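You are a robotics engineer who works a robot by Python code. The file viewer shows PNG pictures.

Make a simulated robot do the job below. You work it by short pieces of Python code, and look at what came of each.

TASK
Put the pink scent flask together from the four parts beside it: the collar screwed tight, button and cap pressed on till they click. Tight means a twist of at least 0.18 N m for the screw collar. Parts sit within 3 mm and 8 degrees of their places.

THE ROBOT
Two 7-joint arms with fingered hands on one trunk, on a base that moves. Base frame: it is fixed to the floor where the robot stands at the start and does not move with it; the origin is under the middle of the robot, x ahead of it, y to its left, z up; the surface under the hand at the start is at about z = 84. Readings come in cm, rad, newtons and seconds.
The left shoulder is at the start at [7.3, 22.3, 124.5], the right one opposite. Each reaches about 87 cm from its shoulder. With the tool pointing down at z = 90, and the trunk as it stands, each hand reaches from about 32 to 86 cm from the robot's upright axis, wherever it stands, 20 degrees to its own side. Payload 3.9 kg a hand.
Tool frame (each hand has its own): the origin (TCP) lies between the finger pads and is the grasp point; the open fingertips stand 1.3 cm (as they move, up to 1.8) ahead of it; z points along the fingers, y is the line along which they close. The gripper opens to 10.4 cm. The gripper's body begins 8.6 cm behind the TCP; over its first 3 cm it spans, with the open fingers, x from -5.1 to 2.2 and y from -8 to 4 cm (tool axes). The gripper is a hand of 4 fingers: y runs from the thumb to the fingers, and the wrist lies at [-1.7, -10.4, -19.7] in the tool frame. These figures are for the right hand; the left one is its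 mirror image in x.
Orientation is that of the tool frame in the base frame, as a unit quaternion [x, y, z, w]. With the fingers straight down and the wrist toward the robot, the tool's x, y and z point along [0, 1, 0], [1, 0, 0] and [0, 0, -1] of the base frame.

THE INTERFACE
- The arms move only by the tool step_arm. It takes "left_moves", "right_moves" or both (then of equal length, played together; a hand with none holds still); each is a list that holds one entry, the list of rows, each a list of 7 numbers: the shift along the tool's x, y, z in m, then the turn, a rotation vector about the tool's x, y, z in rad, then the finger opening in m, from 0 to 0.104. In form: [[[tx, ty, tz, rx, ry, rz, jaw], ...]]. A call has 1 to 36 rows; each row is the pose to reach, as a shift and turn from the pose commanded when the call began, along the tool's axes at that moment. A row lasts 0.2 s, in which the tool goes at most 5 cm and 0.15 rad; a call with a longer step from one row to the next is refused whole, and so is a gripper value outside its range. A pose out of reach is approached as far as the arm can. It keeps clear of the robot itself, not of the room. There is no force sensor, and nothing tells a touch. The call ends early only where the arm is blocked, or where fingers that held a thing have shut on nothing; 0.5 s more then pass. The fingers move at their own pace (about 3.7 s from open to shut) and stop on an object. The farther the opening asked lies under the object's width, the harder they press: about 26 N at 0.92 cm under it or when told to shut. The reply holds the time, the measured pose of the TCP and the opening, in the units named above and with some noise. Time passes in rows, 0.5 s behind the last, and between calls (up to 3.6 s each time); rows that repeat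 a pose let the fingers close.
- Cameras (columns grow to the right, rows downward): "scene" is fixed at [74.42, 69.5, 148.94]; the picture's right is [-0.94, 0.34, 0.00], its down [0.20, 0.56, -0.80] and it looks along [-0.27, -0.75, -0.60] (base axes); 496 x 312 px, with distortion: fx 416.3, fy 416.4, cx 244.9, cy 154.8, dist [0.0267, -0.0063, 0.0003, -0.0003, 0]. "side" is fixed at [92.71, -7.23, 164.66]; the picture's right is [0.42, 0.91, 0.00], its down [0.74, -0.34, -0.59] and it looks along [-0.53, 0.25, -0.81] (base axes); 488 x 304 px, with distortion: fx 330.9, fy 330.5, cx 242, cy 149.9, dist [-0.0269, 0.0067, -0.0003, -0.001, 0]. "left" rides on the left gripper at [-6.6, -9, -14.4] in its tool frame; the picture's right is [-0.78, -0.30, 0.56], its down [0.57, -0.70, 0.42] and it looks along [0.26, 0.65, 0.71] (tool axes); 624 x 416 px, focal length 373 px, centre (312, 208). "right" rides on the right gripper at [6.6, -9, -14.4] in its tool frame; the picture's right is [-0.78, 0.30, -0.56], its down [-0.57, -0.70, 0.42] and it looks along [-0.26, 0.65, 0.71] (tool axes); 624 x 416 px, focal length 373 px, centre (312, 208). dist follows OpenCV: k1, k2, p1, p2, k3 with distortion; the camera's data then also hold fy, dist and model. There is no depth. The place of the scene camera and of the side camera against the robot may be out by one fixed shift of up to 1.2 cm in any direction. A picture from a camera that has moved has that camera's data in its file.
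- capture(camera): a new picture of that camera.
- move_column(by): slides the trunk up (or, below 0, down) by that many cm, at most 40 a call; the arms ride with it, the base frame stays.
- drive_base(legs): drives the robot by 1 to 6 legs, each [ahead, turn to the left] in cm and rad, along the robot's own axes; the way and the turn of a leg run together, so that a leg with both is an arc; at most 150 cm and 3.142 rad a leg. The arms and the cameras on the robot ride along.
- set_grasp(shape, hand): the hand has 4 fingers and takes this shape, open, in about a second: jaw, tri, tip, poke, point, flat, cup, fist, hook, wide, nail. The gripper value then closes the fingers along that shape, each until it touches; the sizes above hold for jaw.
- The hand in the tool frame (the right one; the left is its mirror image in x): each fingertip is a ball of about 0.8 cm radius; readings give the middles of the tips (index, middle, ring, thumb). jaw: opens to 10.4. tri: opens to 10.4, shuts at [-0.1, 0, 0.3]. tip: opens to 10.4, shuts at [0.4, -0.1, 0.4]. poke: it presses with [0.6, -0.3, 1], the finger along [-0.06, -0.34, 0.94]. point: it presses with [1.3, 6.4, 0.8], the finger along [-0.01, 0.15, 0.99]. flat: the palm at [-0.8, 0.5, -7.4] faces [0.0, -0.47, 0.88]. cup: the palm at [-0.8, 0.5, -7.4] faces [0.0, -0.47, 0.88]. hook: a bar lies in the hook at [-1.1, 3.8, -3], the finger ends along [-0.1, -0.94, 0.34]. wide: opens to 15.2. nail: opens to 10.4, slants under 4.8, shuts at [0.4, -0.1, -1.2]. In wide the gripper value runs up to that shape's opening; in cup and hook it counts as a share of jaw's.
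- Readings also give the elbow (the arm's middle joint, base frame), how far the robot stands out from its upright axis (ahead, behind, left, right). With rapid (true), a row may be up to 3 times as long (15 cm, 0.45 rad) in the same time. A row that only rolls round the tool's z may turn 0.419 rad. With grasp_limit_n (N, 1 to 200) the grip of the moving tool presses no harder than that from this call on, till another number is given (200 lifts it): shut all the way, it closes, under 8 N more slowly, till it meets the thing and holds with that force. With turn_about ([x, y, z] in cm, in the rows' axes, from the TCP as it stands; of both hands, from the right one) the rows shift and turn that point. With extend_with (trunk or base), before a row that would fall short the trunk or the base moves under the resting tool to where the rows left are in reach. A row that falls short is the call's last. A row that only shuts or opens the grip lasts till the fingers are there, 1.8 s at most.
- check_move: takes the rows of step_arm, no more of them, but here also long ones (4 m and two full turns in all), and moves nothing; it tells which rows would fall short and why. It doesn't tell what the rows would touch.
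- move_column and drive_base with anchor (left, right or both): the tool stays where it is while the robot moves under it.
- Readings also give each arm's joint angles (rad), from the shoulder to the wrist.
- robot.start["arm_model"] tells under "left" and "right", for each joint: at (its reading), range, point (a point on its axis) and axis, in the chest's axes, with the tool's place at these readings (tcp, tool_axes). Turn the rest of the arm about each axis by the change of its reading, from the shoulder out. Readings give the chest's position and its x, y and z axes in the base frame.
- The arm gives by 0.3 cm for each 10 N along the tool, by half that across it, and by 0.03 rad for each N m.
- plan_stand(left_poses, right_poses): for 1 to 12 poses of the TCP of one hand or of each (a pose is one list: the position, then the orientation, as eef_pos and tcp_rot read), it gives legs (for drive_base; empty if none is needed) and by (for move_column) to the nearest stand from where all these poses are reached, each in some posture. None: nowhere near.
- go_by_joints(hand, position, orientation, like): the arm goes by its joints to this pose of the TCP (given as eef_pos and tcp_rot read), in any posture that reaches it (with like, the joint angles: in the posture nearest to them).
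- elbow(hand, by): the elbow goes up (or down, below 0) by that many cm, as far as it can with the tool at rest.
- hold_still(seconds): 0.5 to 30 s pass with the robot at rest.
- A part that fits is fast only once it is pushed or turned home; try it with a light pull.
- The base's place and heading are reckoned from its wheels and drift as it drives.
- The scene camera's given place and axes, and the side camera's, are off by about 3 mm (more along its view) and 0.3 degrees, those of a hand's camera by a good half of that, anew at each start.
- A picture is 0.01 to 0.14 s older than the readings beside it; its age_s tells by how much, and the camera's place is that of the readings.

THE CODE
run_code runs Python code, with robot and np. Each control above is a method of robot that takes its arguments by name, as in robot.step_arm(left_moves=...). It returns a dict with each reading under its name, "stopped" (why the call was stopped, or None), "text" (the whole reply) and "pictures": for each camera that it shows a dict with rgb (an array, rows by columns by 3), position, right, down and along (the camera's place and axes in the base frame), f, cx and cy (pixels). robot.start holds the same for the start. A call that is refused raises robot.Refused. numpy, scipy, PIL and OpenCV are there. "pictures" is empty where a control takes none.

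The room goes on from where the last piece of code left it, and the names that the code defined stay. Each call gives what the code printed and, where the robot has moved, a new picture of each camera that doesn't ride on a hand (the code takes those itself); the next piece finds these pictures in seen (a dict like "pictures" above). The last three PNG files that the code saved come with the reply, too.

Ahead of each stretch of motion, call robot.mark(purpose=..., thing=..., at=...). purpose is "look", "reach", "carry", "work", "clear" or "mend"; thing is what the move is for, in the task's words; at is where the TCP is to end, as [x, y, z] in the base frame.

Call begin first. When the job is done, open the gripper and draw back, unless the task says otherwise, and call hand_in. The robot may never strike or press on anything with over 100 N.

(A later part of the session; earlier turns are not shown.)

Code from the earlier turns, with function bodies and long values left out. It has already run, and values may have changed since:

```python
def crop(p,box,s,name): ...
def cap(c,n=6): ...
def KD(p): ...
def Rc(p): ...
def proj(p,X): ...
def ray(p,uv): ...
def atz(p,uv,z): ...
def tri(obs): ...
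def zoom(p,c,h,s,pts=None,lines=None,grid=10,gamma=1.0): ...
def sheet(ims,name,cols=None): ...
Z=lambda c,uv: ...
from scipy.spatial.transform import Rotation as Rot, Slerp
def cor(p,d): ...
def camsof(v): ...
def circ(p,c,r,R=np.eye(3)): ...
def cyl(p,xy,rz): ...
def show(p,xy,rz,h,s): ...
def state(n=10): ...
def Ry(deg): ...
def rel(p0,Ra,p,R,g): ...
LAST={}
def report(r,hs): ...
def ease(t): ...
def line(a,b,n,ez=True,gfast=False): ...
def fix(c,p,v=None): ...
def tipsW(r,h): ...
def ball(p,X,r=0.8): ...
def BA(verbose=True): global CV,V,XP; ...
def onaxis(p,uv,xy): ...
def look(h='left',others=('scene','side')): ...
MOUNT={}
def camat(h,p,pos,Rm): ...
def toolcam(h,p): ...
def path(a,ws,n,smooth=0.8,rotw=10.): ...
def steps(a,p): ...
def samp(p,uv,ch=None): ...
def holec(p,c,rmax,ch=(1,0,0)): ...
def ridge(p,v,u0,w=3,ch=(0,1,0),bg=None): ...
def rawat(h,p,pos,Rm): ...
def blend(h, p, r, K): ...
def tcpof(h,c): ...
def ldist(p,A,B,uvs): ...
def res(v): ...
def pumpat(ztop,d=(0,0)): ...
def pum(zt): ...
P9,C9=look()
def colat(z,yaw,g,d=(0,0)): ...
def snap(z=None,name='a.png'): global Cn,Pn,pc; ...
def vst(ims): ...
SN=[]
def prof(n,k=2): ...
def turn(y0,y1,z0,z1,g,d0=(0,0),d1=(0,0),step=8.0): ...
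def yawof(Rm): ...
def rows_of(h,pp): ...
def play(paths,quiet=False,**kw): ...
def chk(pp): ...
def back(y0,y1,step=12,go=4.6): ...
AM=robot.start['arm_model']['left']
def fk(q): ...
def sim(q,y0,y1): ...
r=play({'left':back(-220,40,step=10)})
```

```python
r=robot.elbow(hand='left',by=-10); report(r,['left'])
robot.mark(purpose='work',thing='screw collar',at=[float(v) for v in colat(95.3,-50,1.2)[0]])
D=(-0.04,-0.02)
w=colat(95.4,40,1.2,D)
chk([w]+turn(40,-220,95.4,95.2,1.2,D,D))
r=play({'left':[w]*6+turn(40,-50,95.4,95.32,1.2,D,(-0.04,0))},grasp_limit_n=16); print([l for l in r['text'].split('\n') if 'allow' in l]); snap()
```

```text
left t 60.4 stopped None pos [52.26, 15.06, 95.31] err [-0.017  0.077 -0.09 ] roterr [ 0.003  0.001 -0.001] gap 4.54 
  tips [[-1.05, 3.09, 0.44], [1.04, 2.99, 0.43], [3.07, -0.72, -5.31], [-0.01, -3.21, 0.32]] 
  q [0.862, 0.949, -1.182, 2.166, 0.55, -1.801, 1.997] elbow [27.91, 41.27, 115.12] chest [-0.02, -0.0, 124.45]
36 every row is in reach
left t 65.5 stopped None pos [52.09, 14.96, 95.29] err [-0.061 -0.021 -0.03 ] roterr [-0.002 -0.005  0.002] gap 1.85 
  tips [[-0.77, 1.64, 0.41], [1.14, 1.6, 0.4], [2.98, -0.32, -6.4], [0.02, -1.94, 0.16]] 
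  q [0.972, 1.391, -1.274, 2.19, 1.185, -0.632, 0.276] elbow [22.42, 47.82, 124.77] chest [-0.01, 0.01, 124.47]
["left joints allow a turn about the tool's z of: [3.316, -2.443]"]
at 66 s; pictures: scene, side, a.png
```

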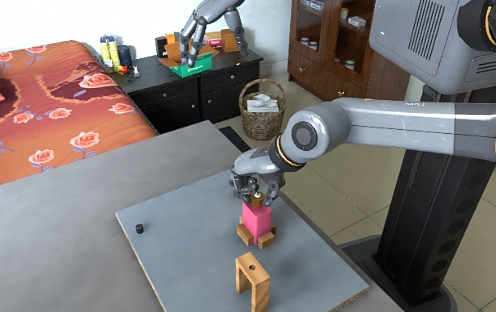

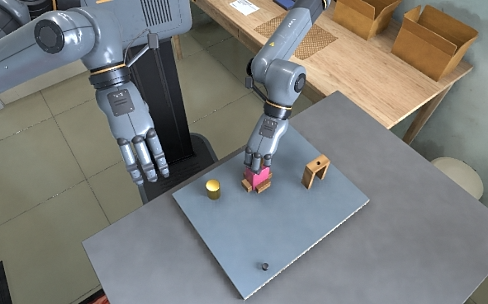

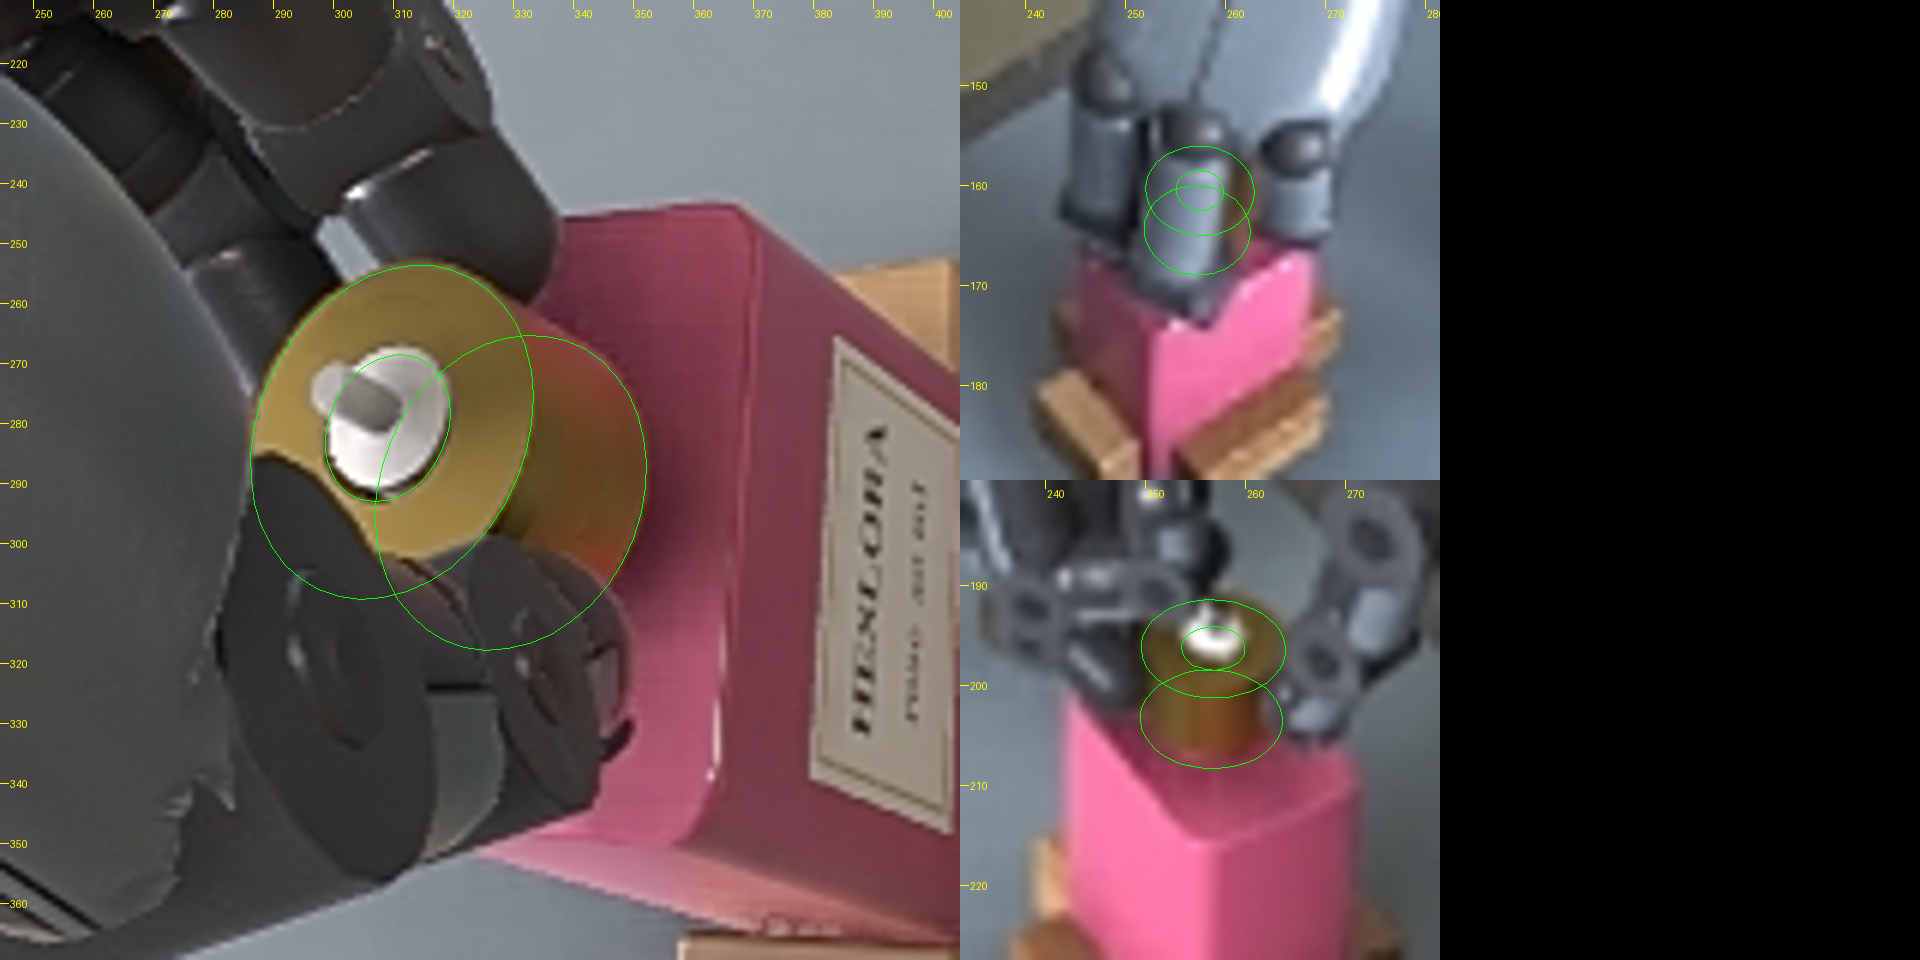

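```python
robot.mark(purpose='work',thing='screw collar',at=[float(v) for v in colat(95.25,-130,1.2)[0]])
r=play({'left':turn(-50,-130,95.32,95.25,1.2,(-0.04,0),(-0.04,0),step=7)}); print([l for l in r['text'].split('\n') if 'allow' in l]); snap()
```

```text
left t 68.6 stopped None pos [52.07, 14.97, 95.37] err [-0.12  -0.123  0.12 ] roterr [-0.002  0.001 -0.002] gap 1.85 
  tips [[-0.77, 1.64, 0.41], [1.14, 1.56, 0.4], [2.98, -0.32, -6.4], [-0.02, -2.01, 0.29]] 
  q [1.141, 1.004, -1.159, 1.58, 2.108, -1.44, -1.553] elbow [31.1, 40.46, 122.13] chest [-0.03, -0.01, 124.49]
["left joints allow a turn about the tool's z of: [1.92, -3.84]"]
at 69 s; pictures: scene, side, a.png
```

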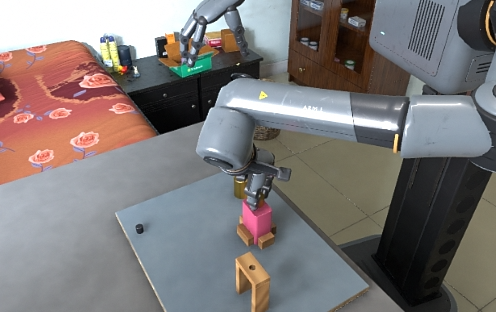

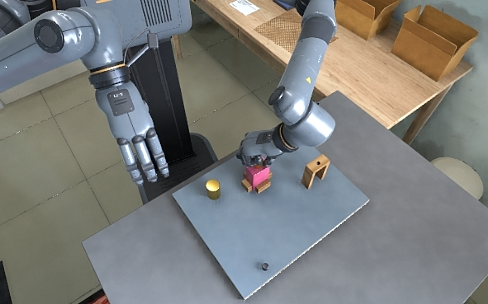

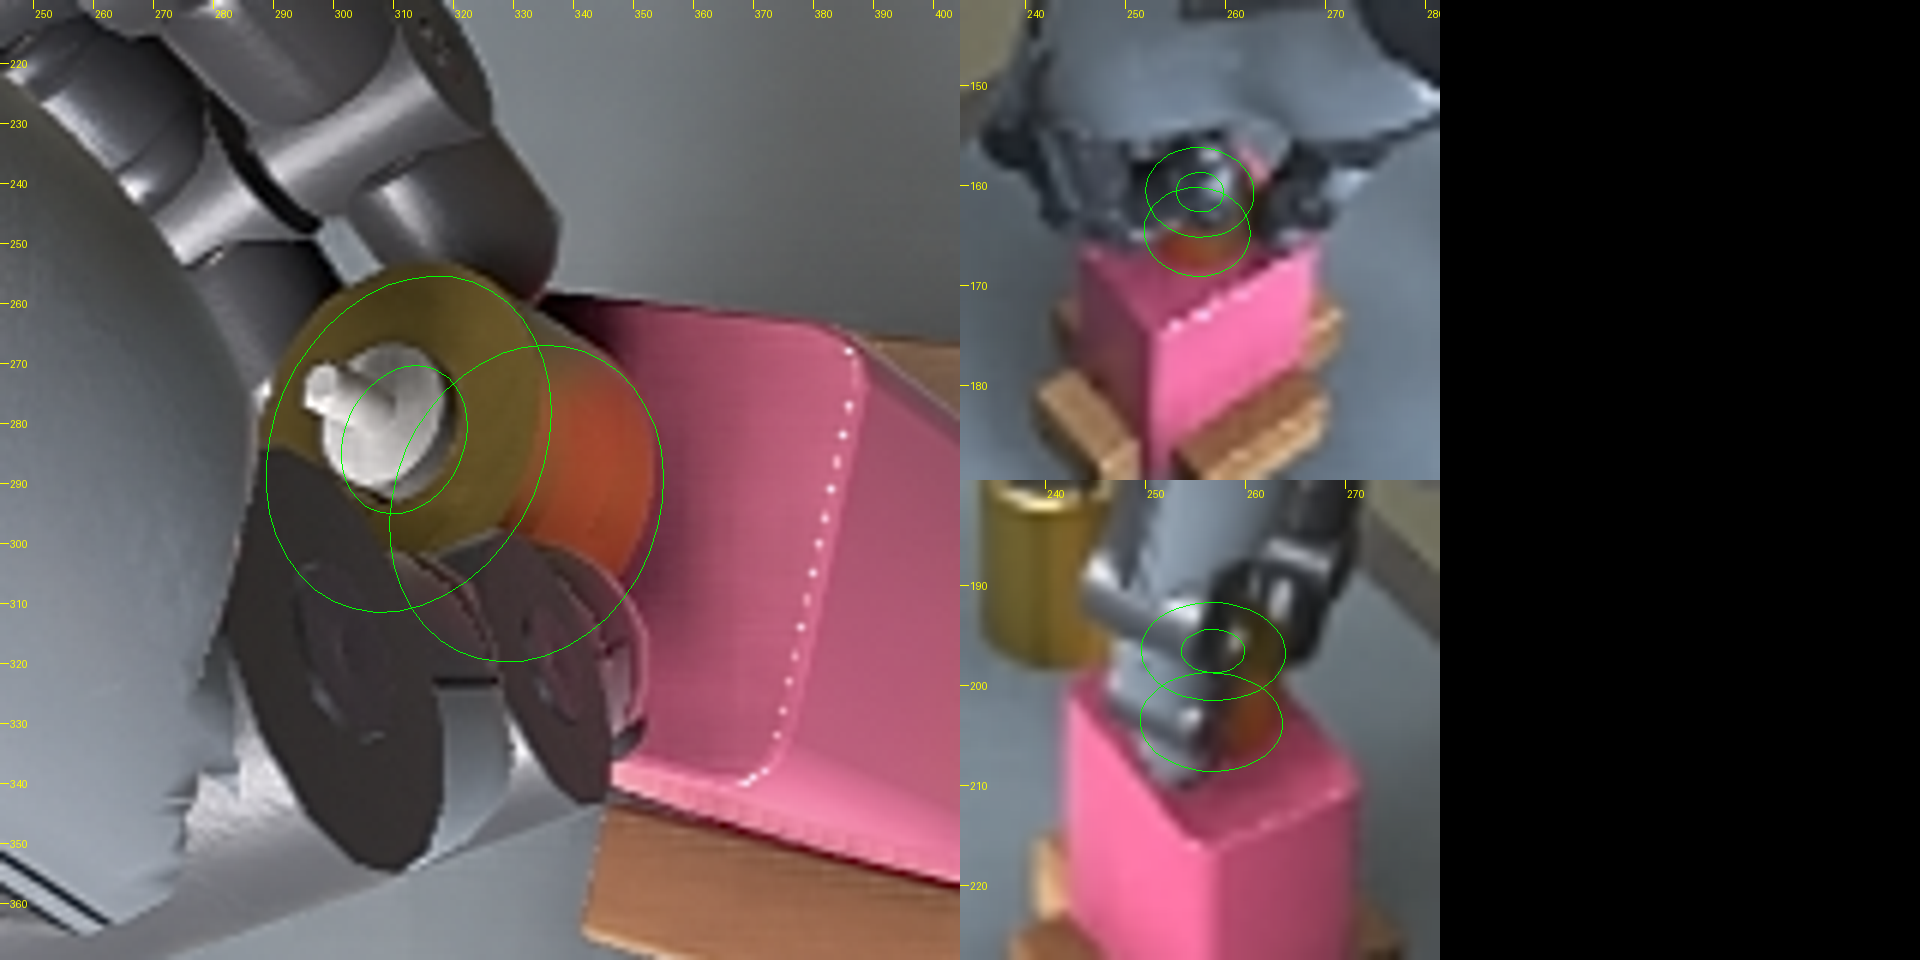

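```python
robot.mark(purpose='work',thing='screw collar',at=[float(v) for v in colat(95.2,-220,1.2)[0]])
r=play({'left':turn(-130,-220,95.25,95.2,1.2,(-0.04,0),(-0.04,-0.02),step=7)}); print([l for l in r['text'].split('\n') if 'allow' in l]); snap()
sheet([zoom(s_[1],(318,284),60,5,grid=10,gamma=.8) for s_ in (SN[4],SN[-1])],'b.png',2)
```

```text
left t 71.9 stopped None pos [52.27, 15.18, 95.27] err [-0.047  0.14   0.07 ] roterr [0.001 0.007 0.003] gap 1.91 
  tips [[-0.77, 1.64, 0.41], [1.09, 1.6, 0.41], [2.98, -0.32, -6.4], [-0.02, -1.87, 0.21]] 
  q [1.48, 0.724, -1.578, 1.534, 1.874, -1.859, -2.756] elbow [36.47, 31.23, 127.05] chest [0.1, -0.07, 124.51]
["left joints allow a turn about the tool's z of: [0.349, -2.618]"]
at 72 s; pictures: scene, side, a.png, b.png
```

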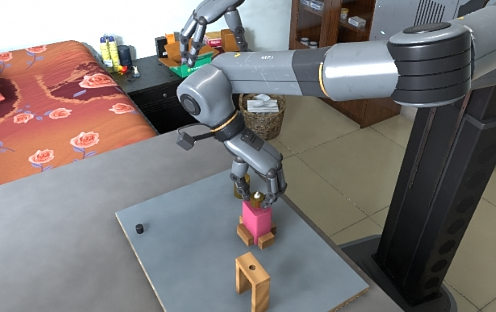

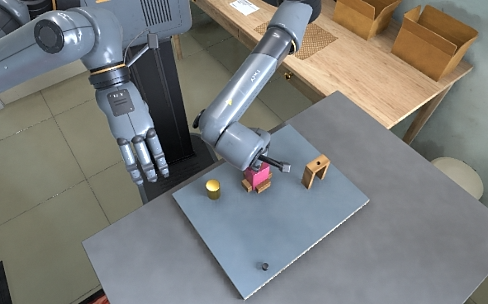

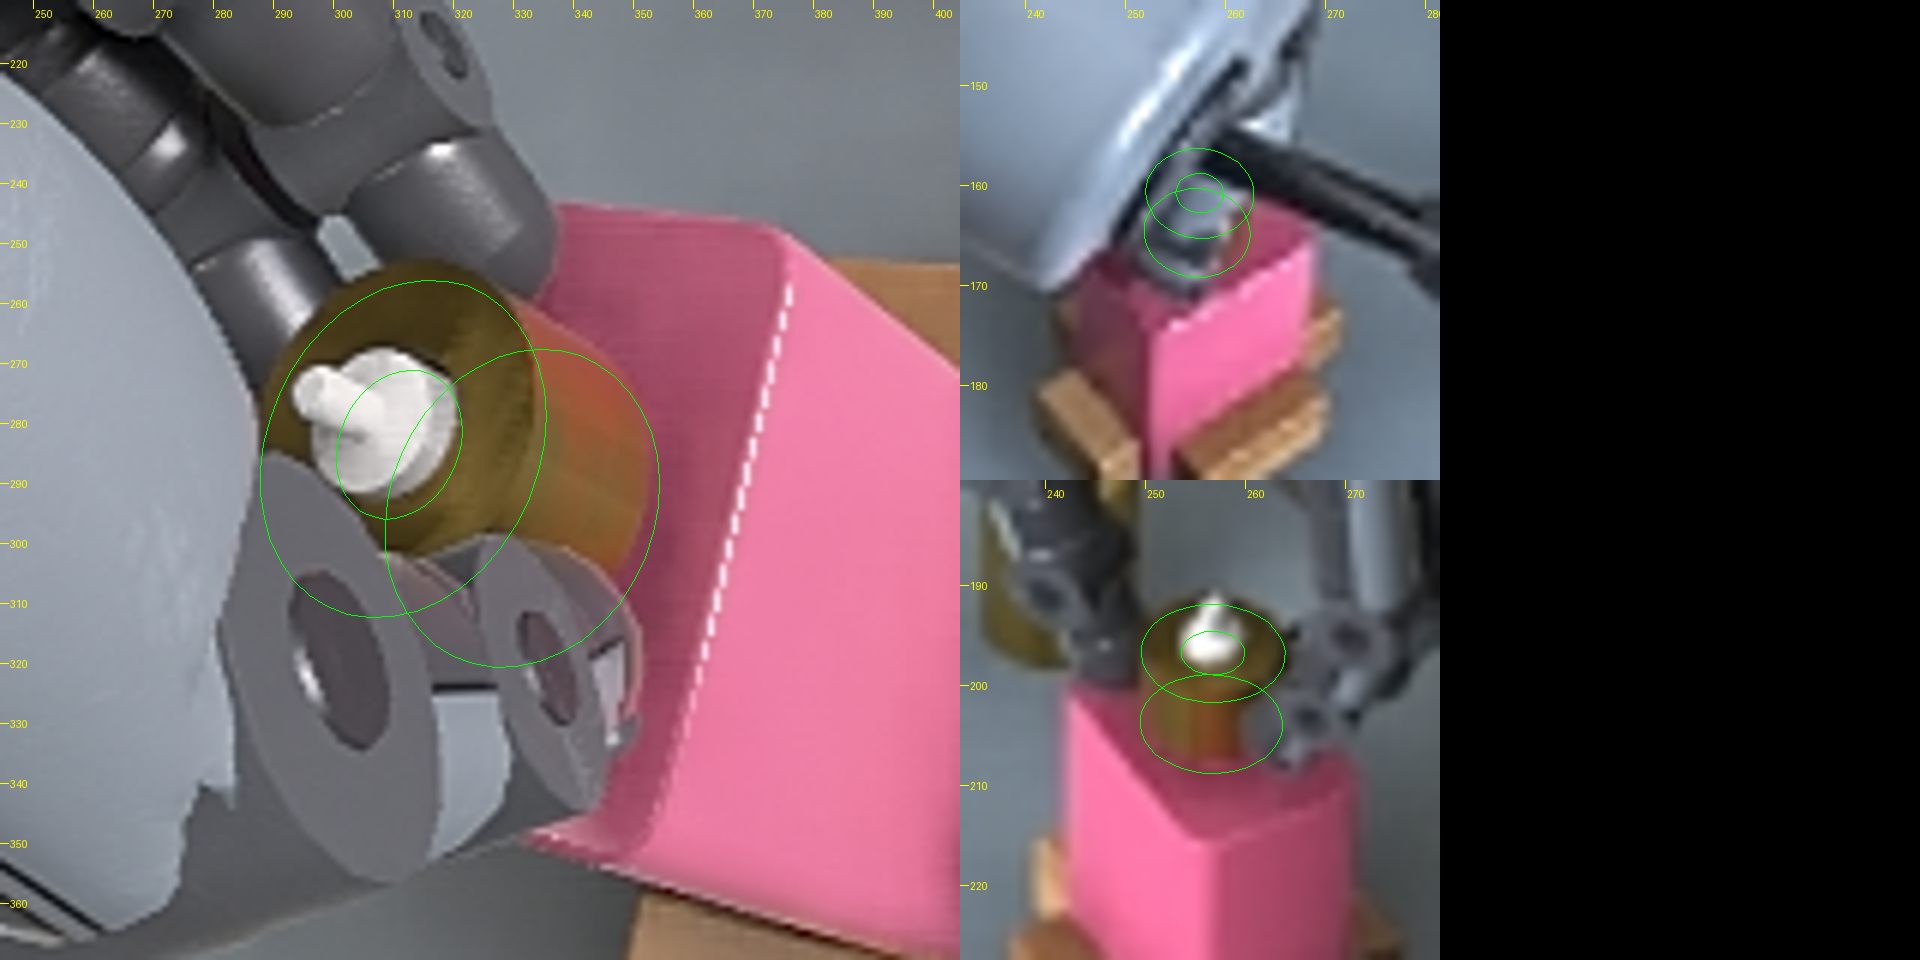

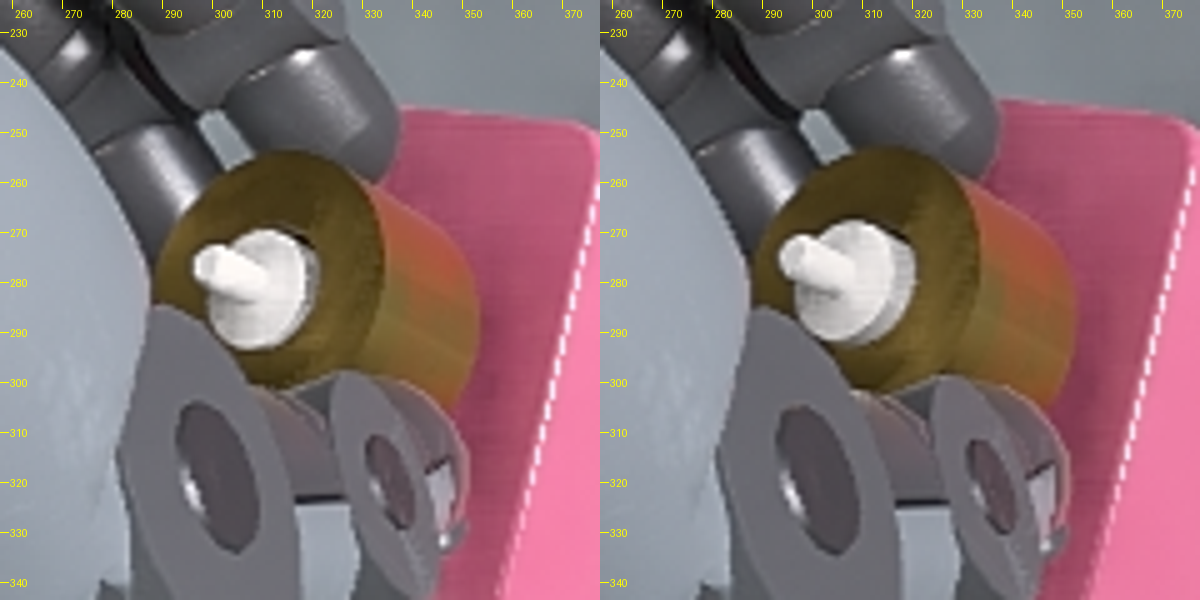

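```python
robot.mark(purpose='reach',thing='screw collar',at=[float(v) for v in colat(95.25,0,1.5)[0]])
pp=back(-220,0,step=10)
if chk(pp):
    r=play({'left':pp})
    r=robot.elbow(hand='left',by=float(114-r['left_elbow'][2])); report(r,['left']); snap(95.22,'b.png')
    robot.mark(purpose='work',thing='screw collar',at=[float(v) for v in colat(95.2,-60,1.2)[0]])
    w=colat(95.25,0,1.2,D)
    r=play({'left':[w]*5+turn(0,-60,95.25,95.2,1.2,D,(-0.04,0),step=6)},grasp_limit_n=16); snap()
```

```text
27 every row is in reach
left t 78.7 stopped None pos [52.16, 14.98, 95.33] err [-0.117 -0.003  0.08 ] roterr [-0.003  0.     0.   ] gap 4.6 
  tips [[-0.95, 3.11, 0.41], [1.12, 3.1, 0.36], [3.04, -0.72, -5.37], [0.07, -3.13, 0.26]] 
  q [1.285, 1.312, -1.709, 2.29, 0.546, -1.035, 1.665] elbow [26.25, 45.5, 127.77] chest [-0.04, 0.01, 124.44]
left t 80.2 stopped None pos [52.17, 14.97, 95.36] err [-0.107 -0.013  0.11 ] roterr [-0.004  0.004 -0.004] gap 4.6 
  tips [[-0.95, 3.11, 0.41], [1.12, 3.1, 0.36], [3.04, -0.72, -5.37], [0.07, -3.13, 0.26]] 
  q [0.604, 1.108, -0.965, 2.258, 0.476, -1.304, 1.283] elbow [21.71, 45.44, 114.29] chest [-0.05, -0.0, 124.46]
left t 84.0 stopped None pos [52.15, 14.93, 95.15] err [ 0.004 -0.067 -0.05 ] roterr [-0.004  0.001  0.   ] gap 1.93 
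  tips [[-0.85, 1.65, 0.38], [1.12, 1.62, 0.44], [3.01, -0.49, -6.47], [-0.02, -1.77, 0.18]] 
  q [0.763, 1.302, -0.974, 2.124, 1.403, -0.782, -0.11] elbow [22.06, 47.64, 120.73] chest [-0.04, 0.03, 124.46]
at 84 s; pictures: scene, side, b.png, a.png
```

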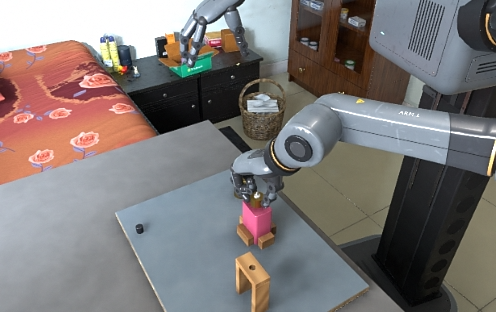

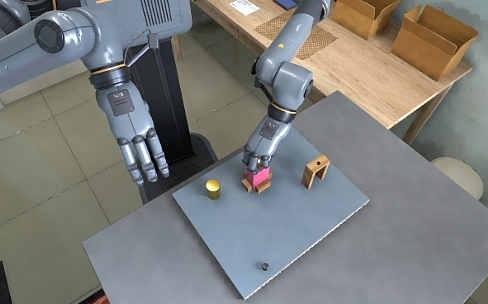

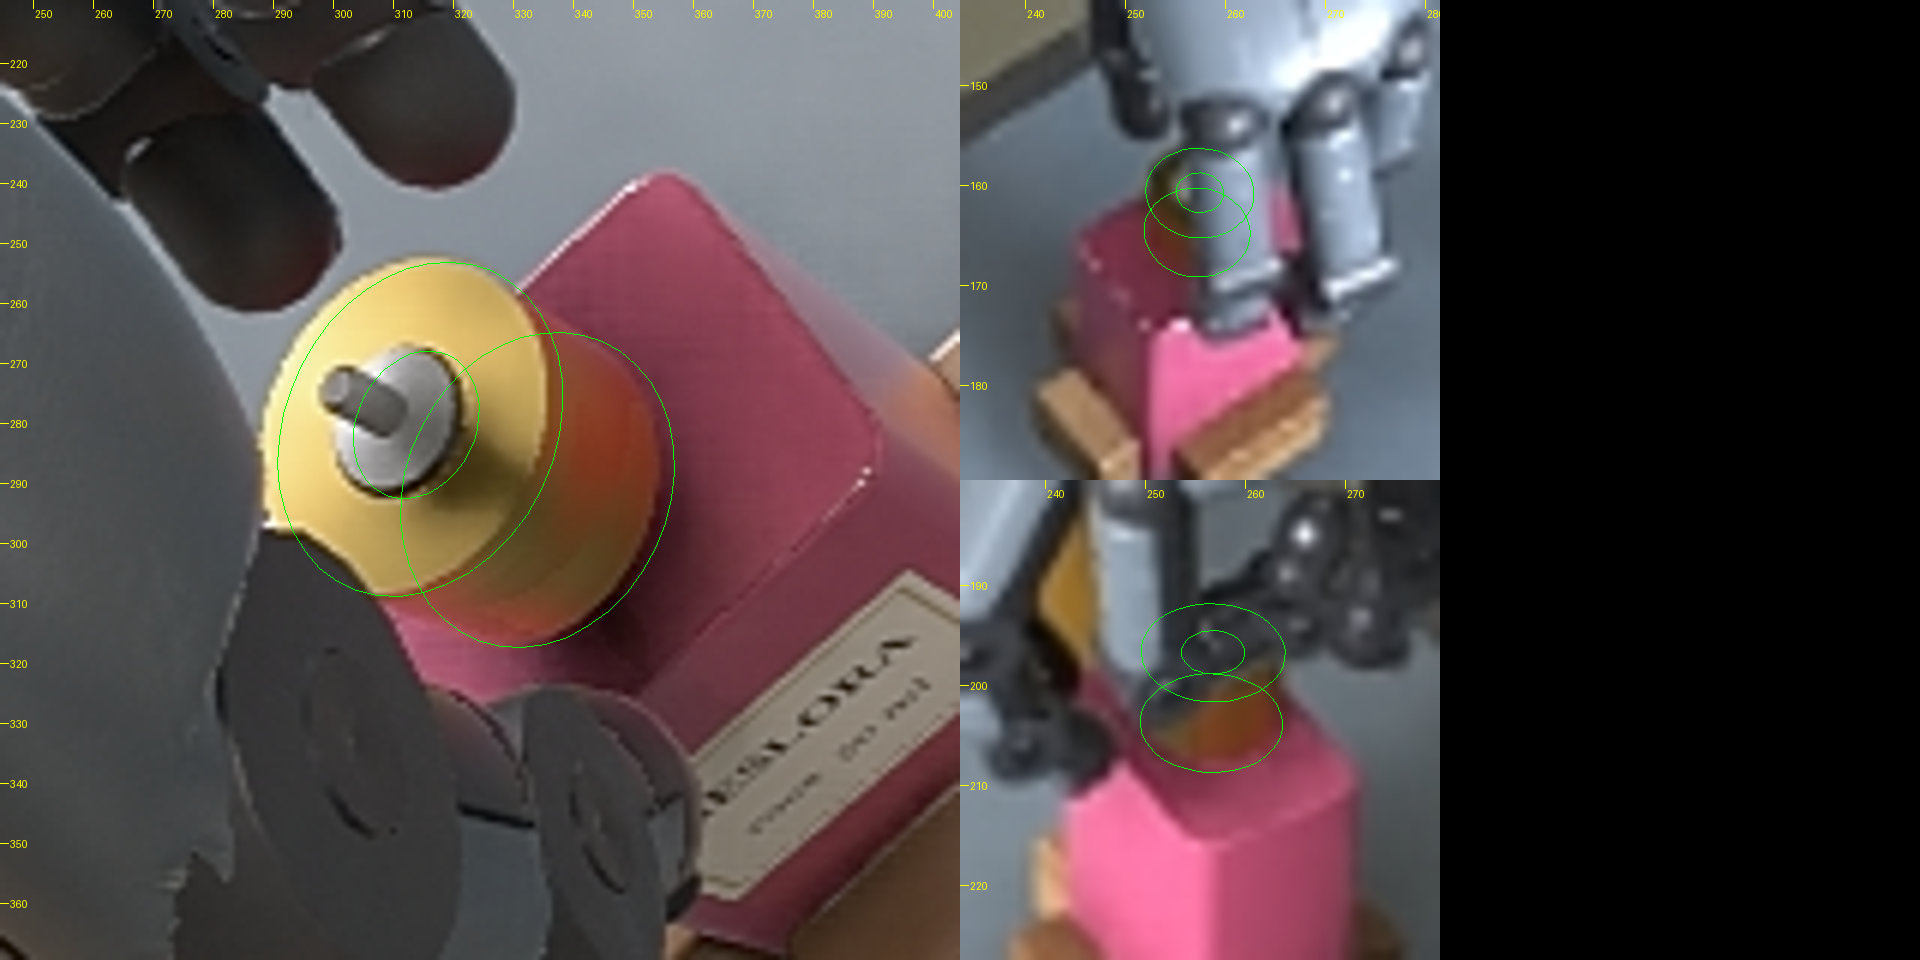

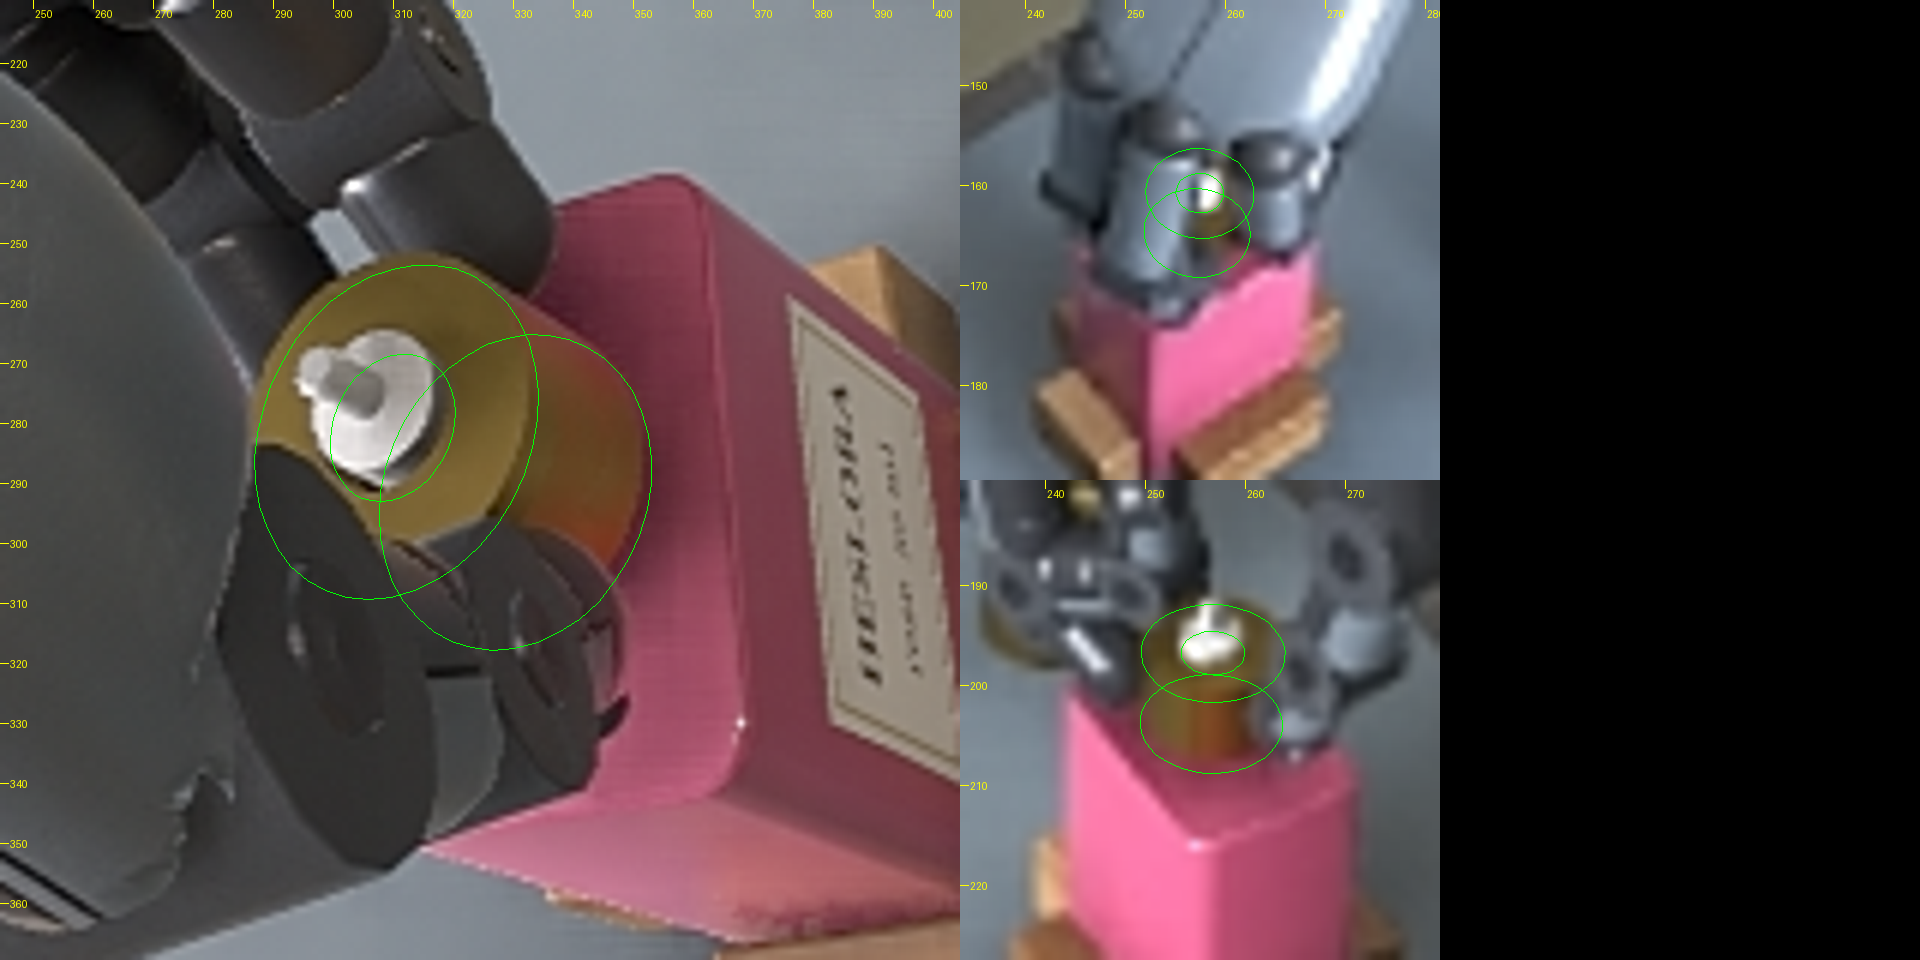

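```python
robot.mark(purpose='work',thing='screw collar',at=[float(v) for v in colat(95.16,-130,1.2)[0]])
r=play({'left':turn(-60,-130,95.2,95.17,1.2,(-0.04,0),(-0.04,0),step=6)}); snap()
sheet([zoom(s_[1],(328,284),70,6,grid=10,gamma=.8) for s_ in (SN[7],SN[-1])],'b.png',2)
```

```text
left t 87.0 stopped None pos [52.25, 15.13, 95.16] err [ 0.06   0.037 -0.01 ] roterr [-0.005  0.004  0.004] gap 1.93 
  tips [[-0.85, 1.65, 0.38], [1.12, 1.62, 0.44], [3.01, -0.49, -6.47], [-0.02, -1.77, 0.18]] 
  q [0.993, 0.948, -0.953, 1.588, 1.981, -1.539, -1.499] elbow [30.3, 40.62, 118.38] chest [-0.04, 0.03, 124.46]
at 87 s; pictures: scene, side, a.png, b.png
```

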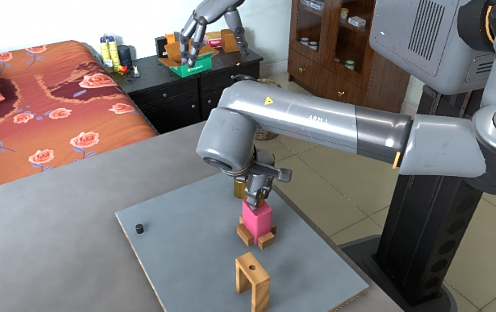

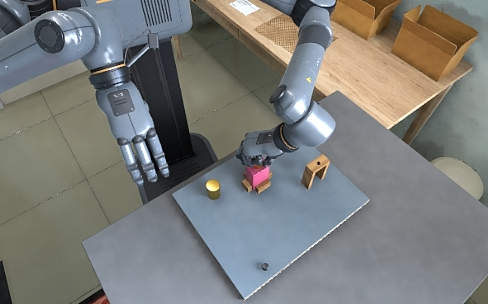

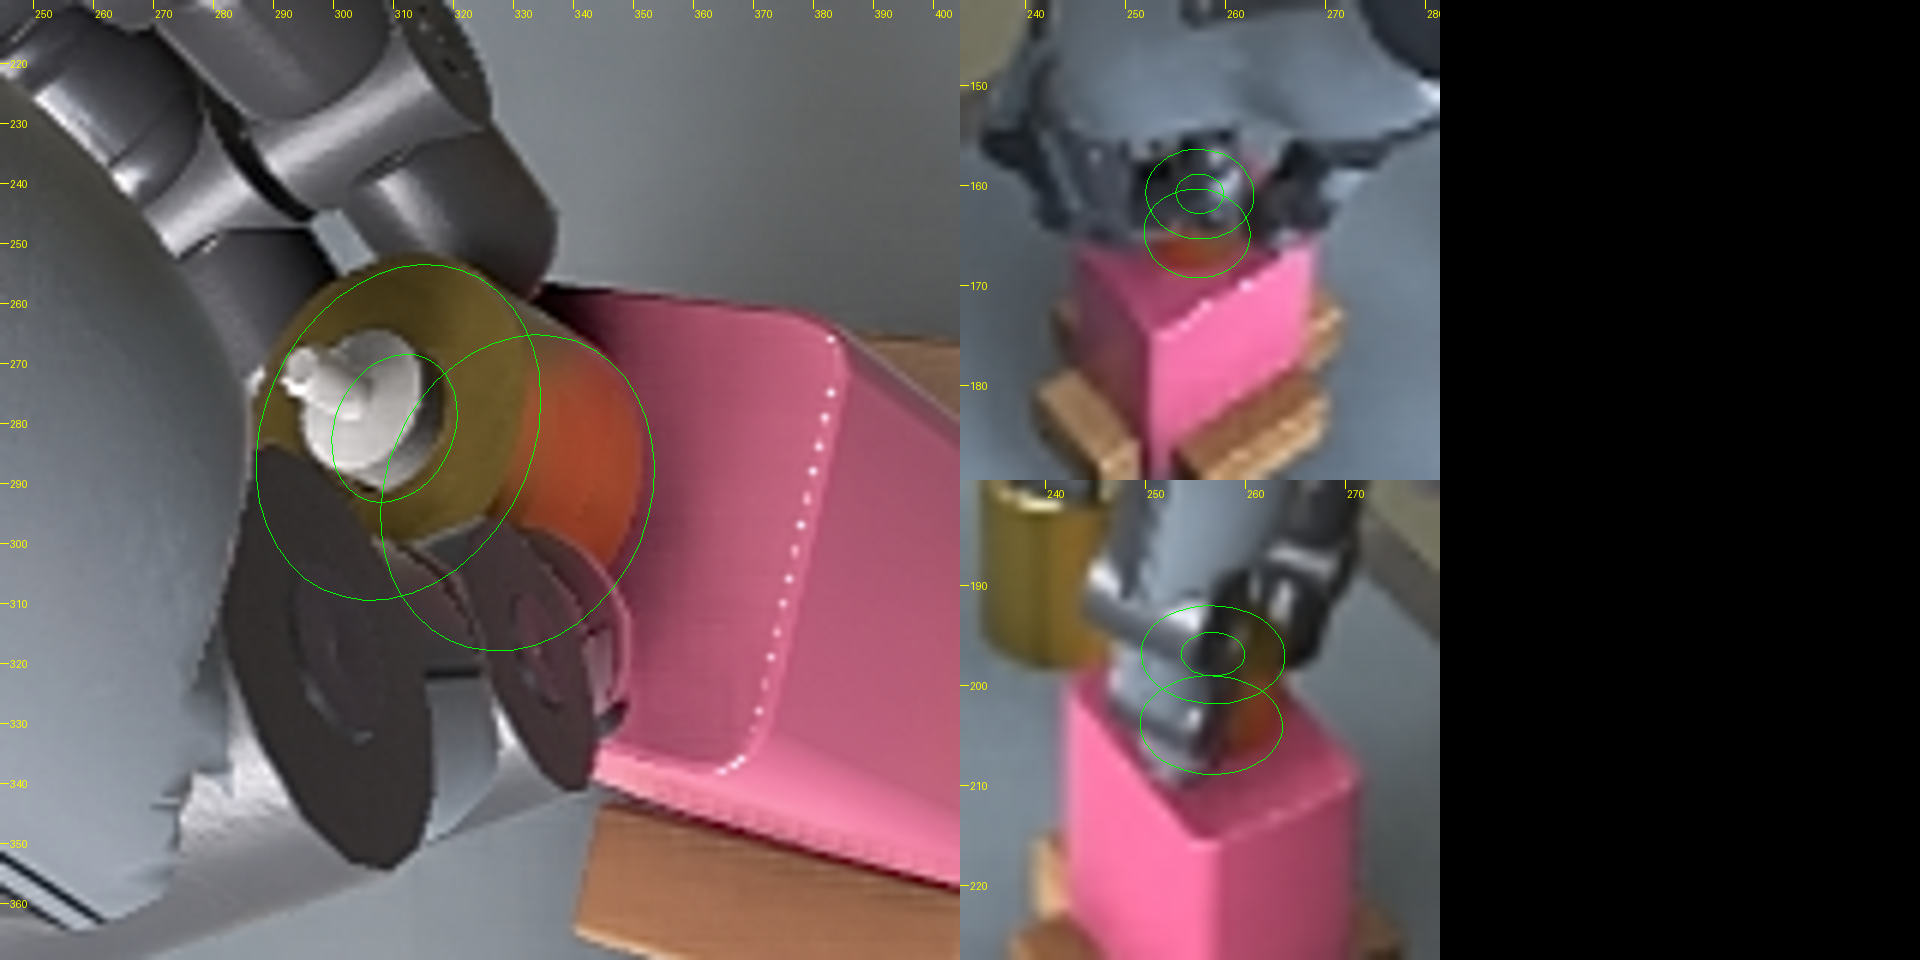

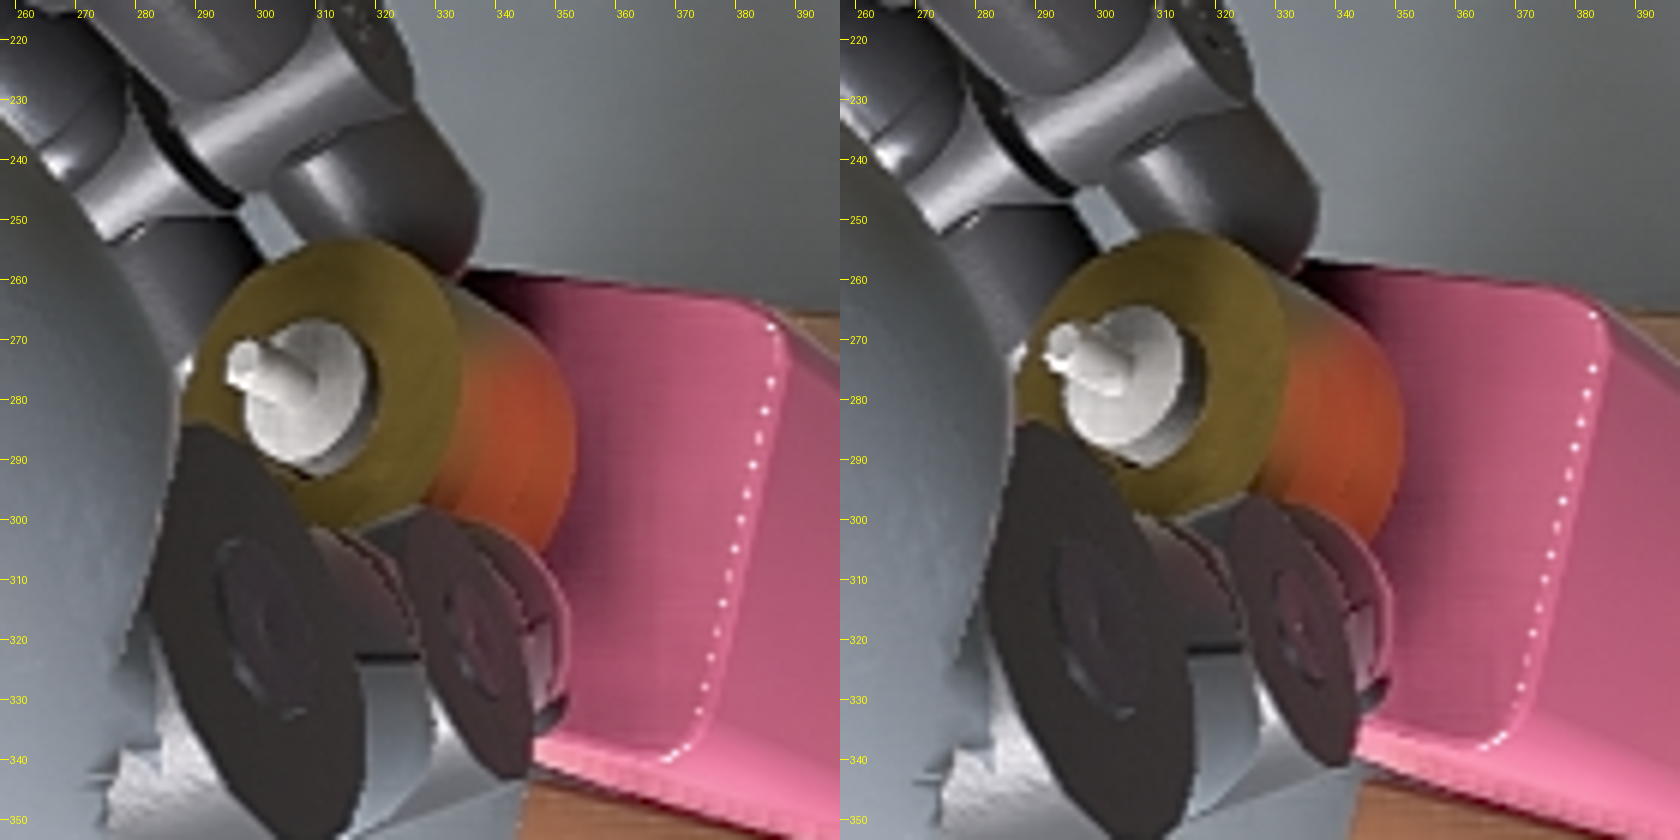

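```python
robot.mark(purpose='work',thing='screw collar',at=[float(v) for v in colat(95.16,-178,1.2)[0]])
r=play({'left':turn(-130,-178,95.17,95.17,1.2,(-0.04,0),(-0.06,-0.02),step=5)}); snap()
sheet([zoom(s_[1],(328,284),70,6,grid=10,gamma=.8) for s_ in (SN[3],SN[-1])],'b.png',2)
```

```text
left t 89.8 stopped None pos [52.24, 15.1, 95.2] err [-0.005  0.018  0.03 ] roterr [-0.001  0.001  0.002] gap 1.93 
  tips [[-0.85, 1.65, 0.38], [1.12, 1.62, 0.44], [3.01, -0.49, -6.47], [-0.02, -1.77, 0.18]] 
  q [1.279, 0.778, -1.278, 1.412, 2.002, -1.84, -2.187] elbow [35.06, 34.12, 122.12] chest [-0.06, 0.01, 124.39]
at 90 s; pictures: scene, side, a.png, b.png
```

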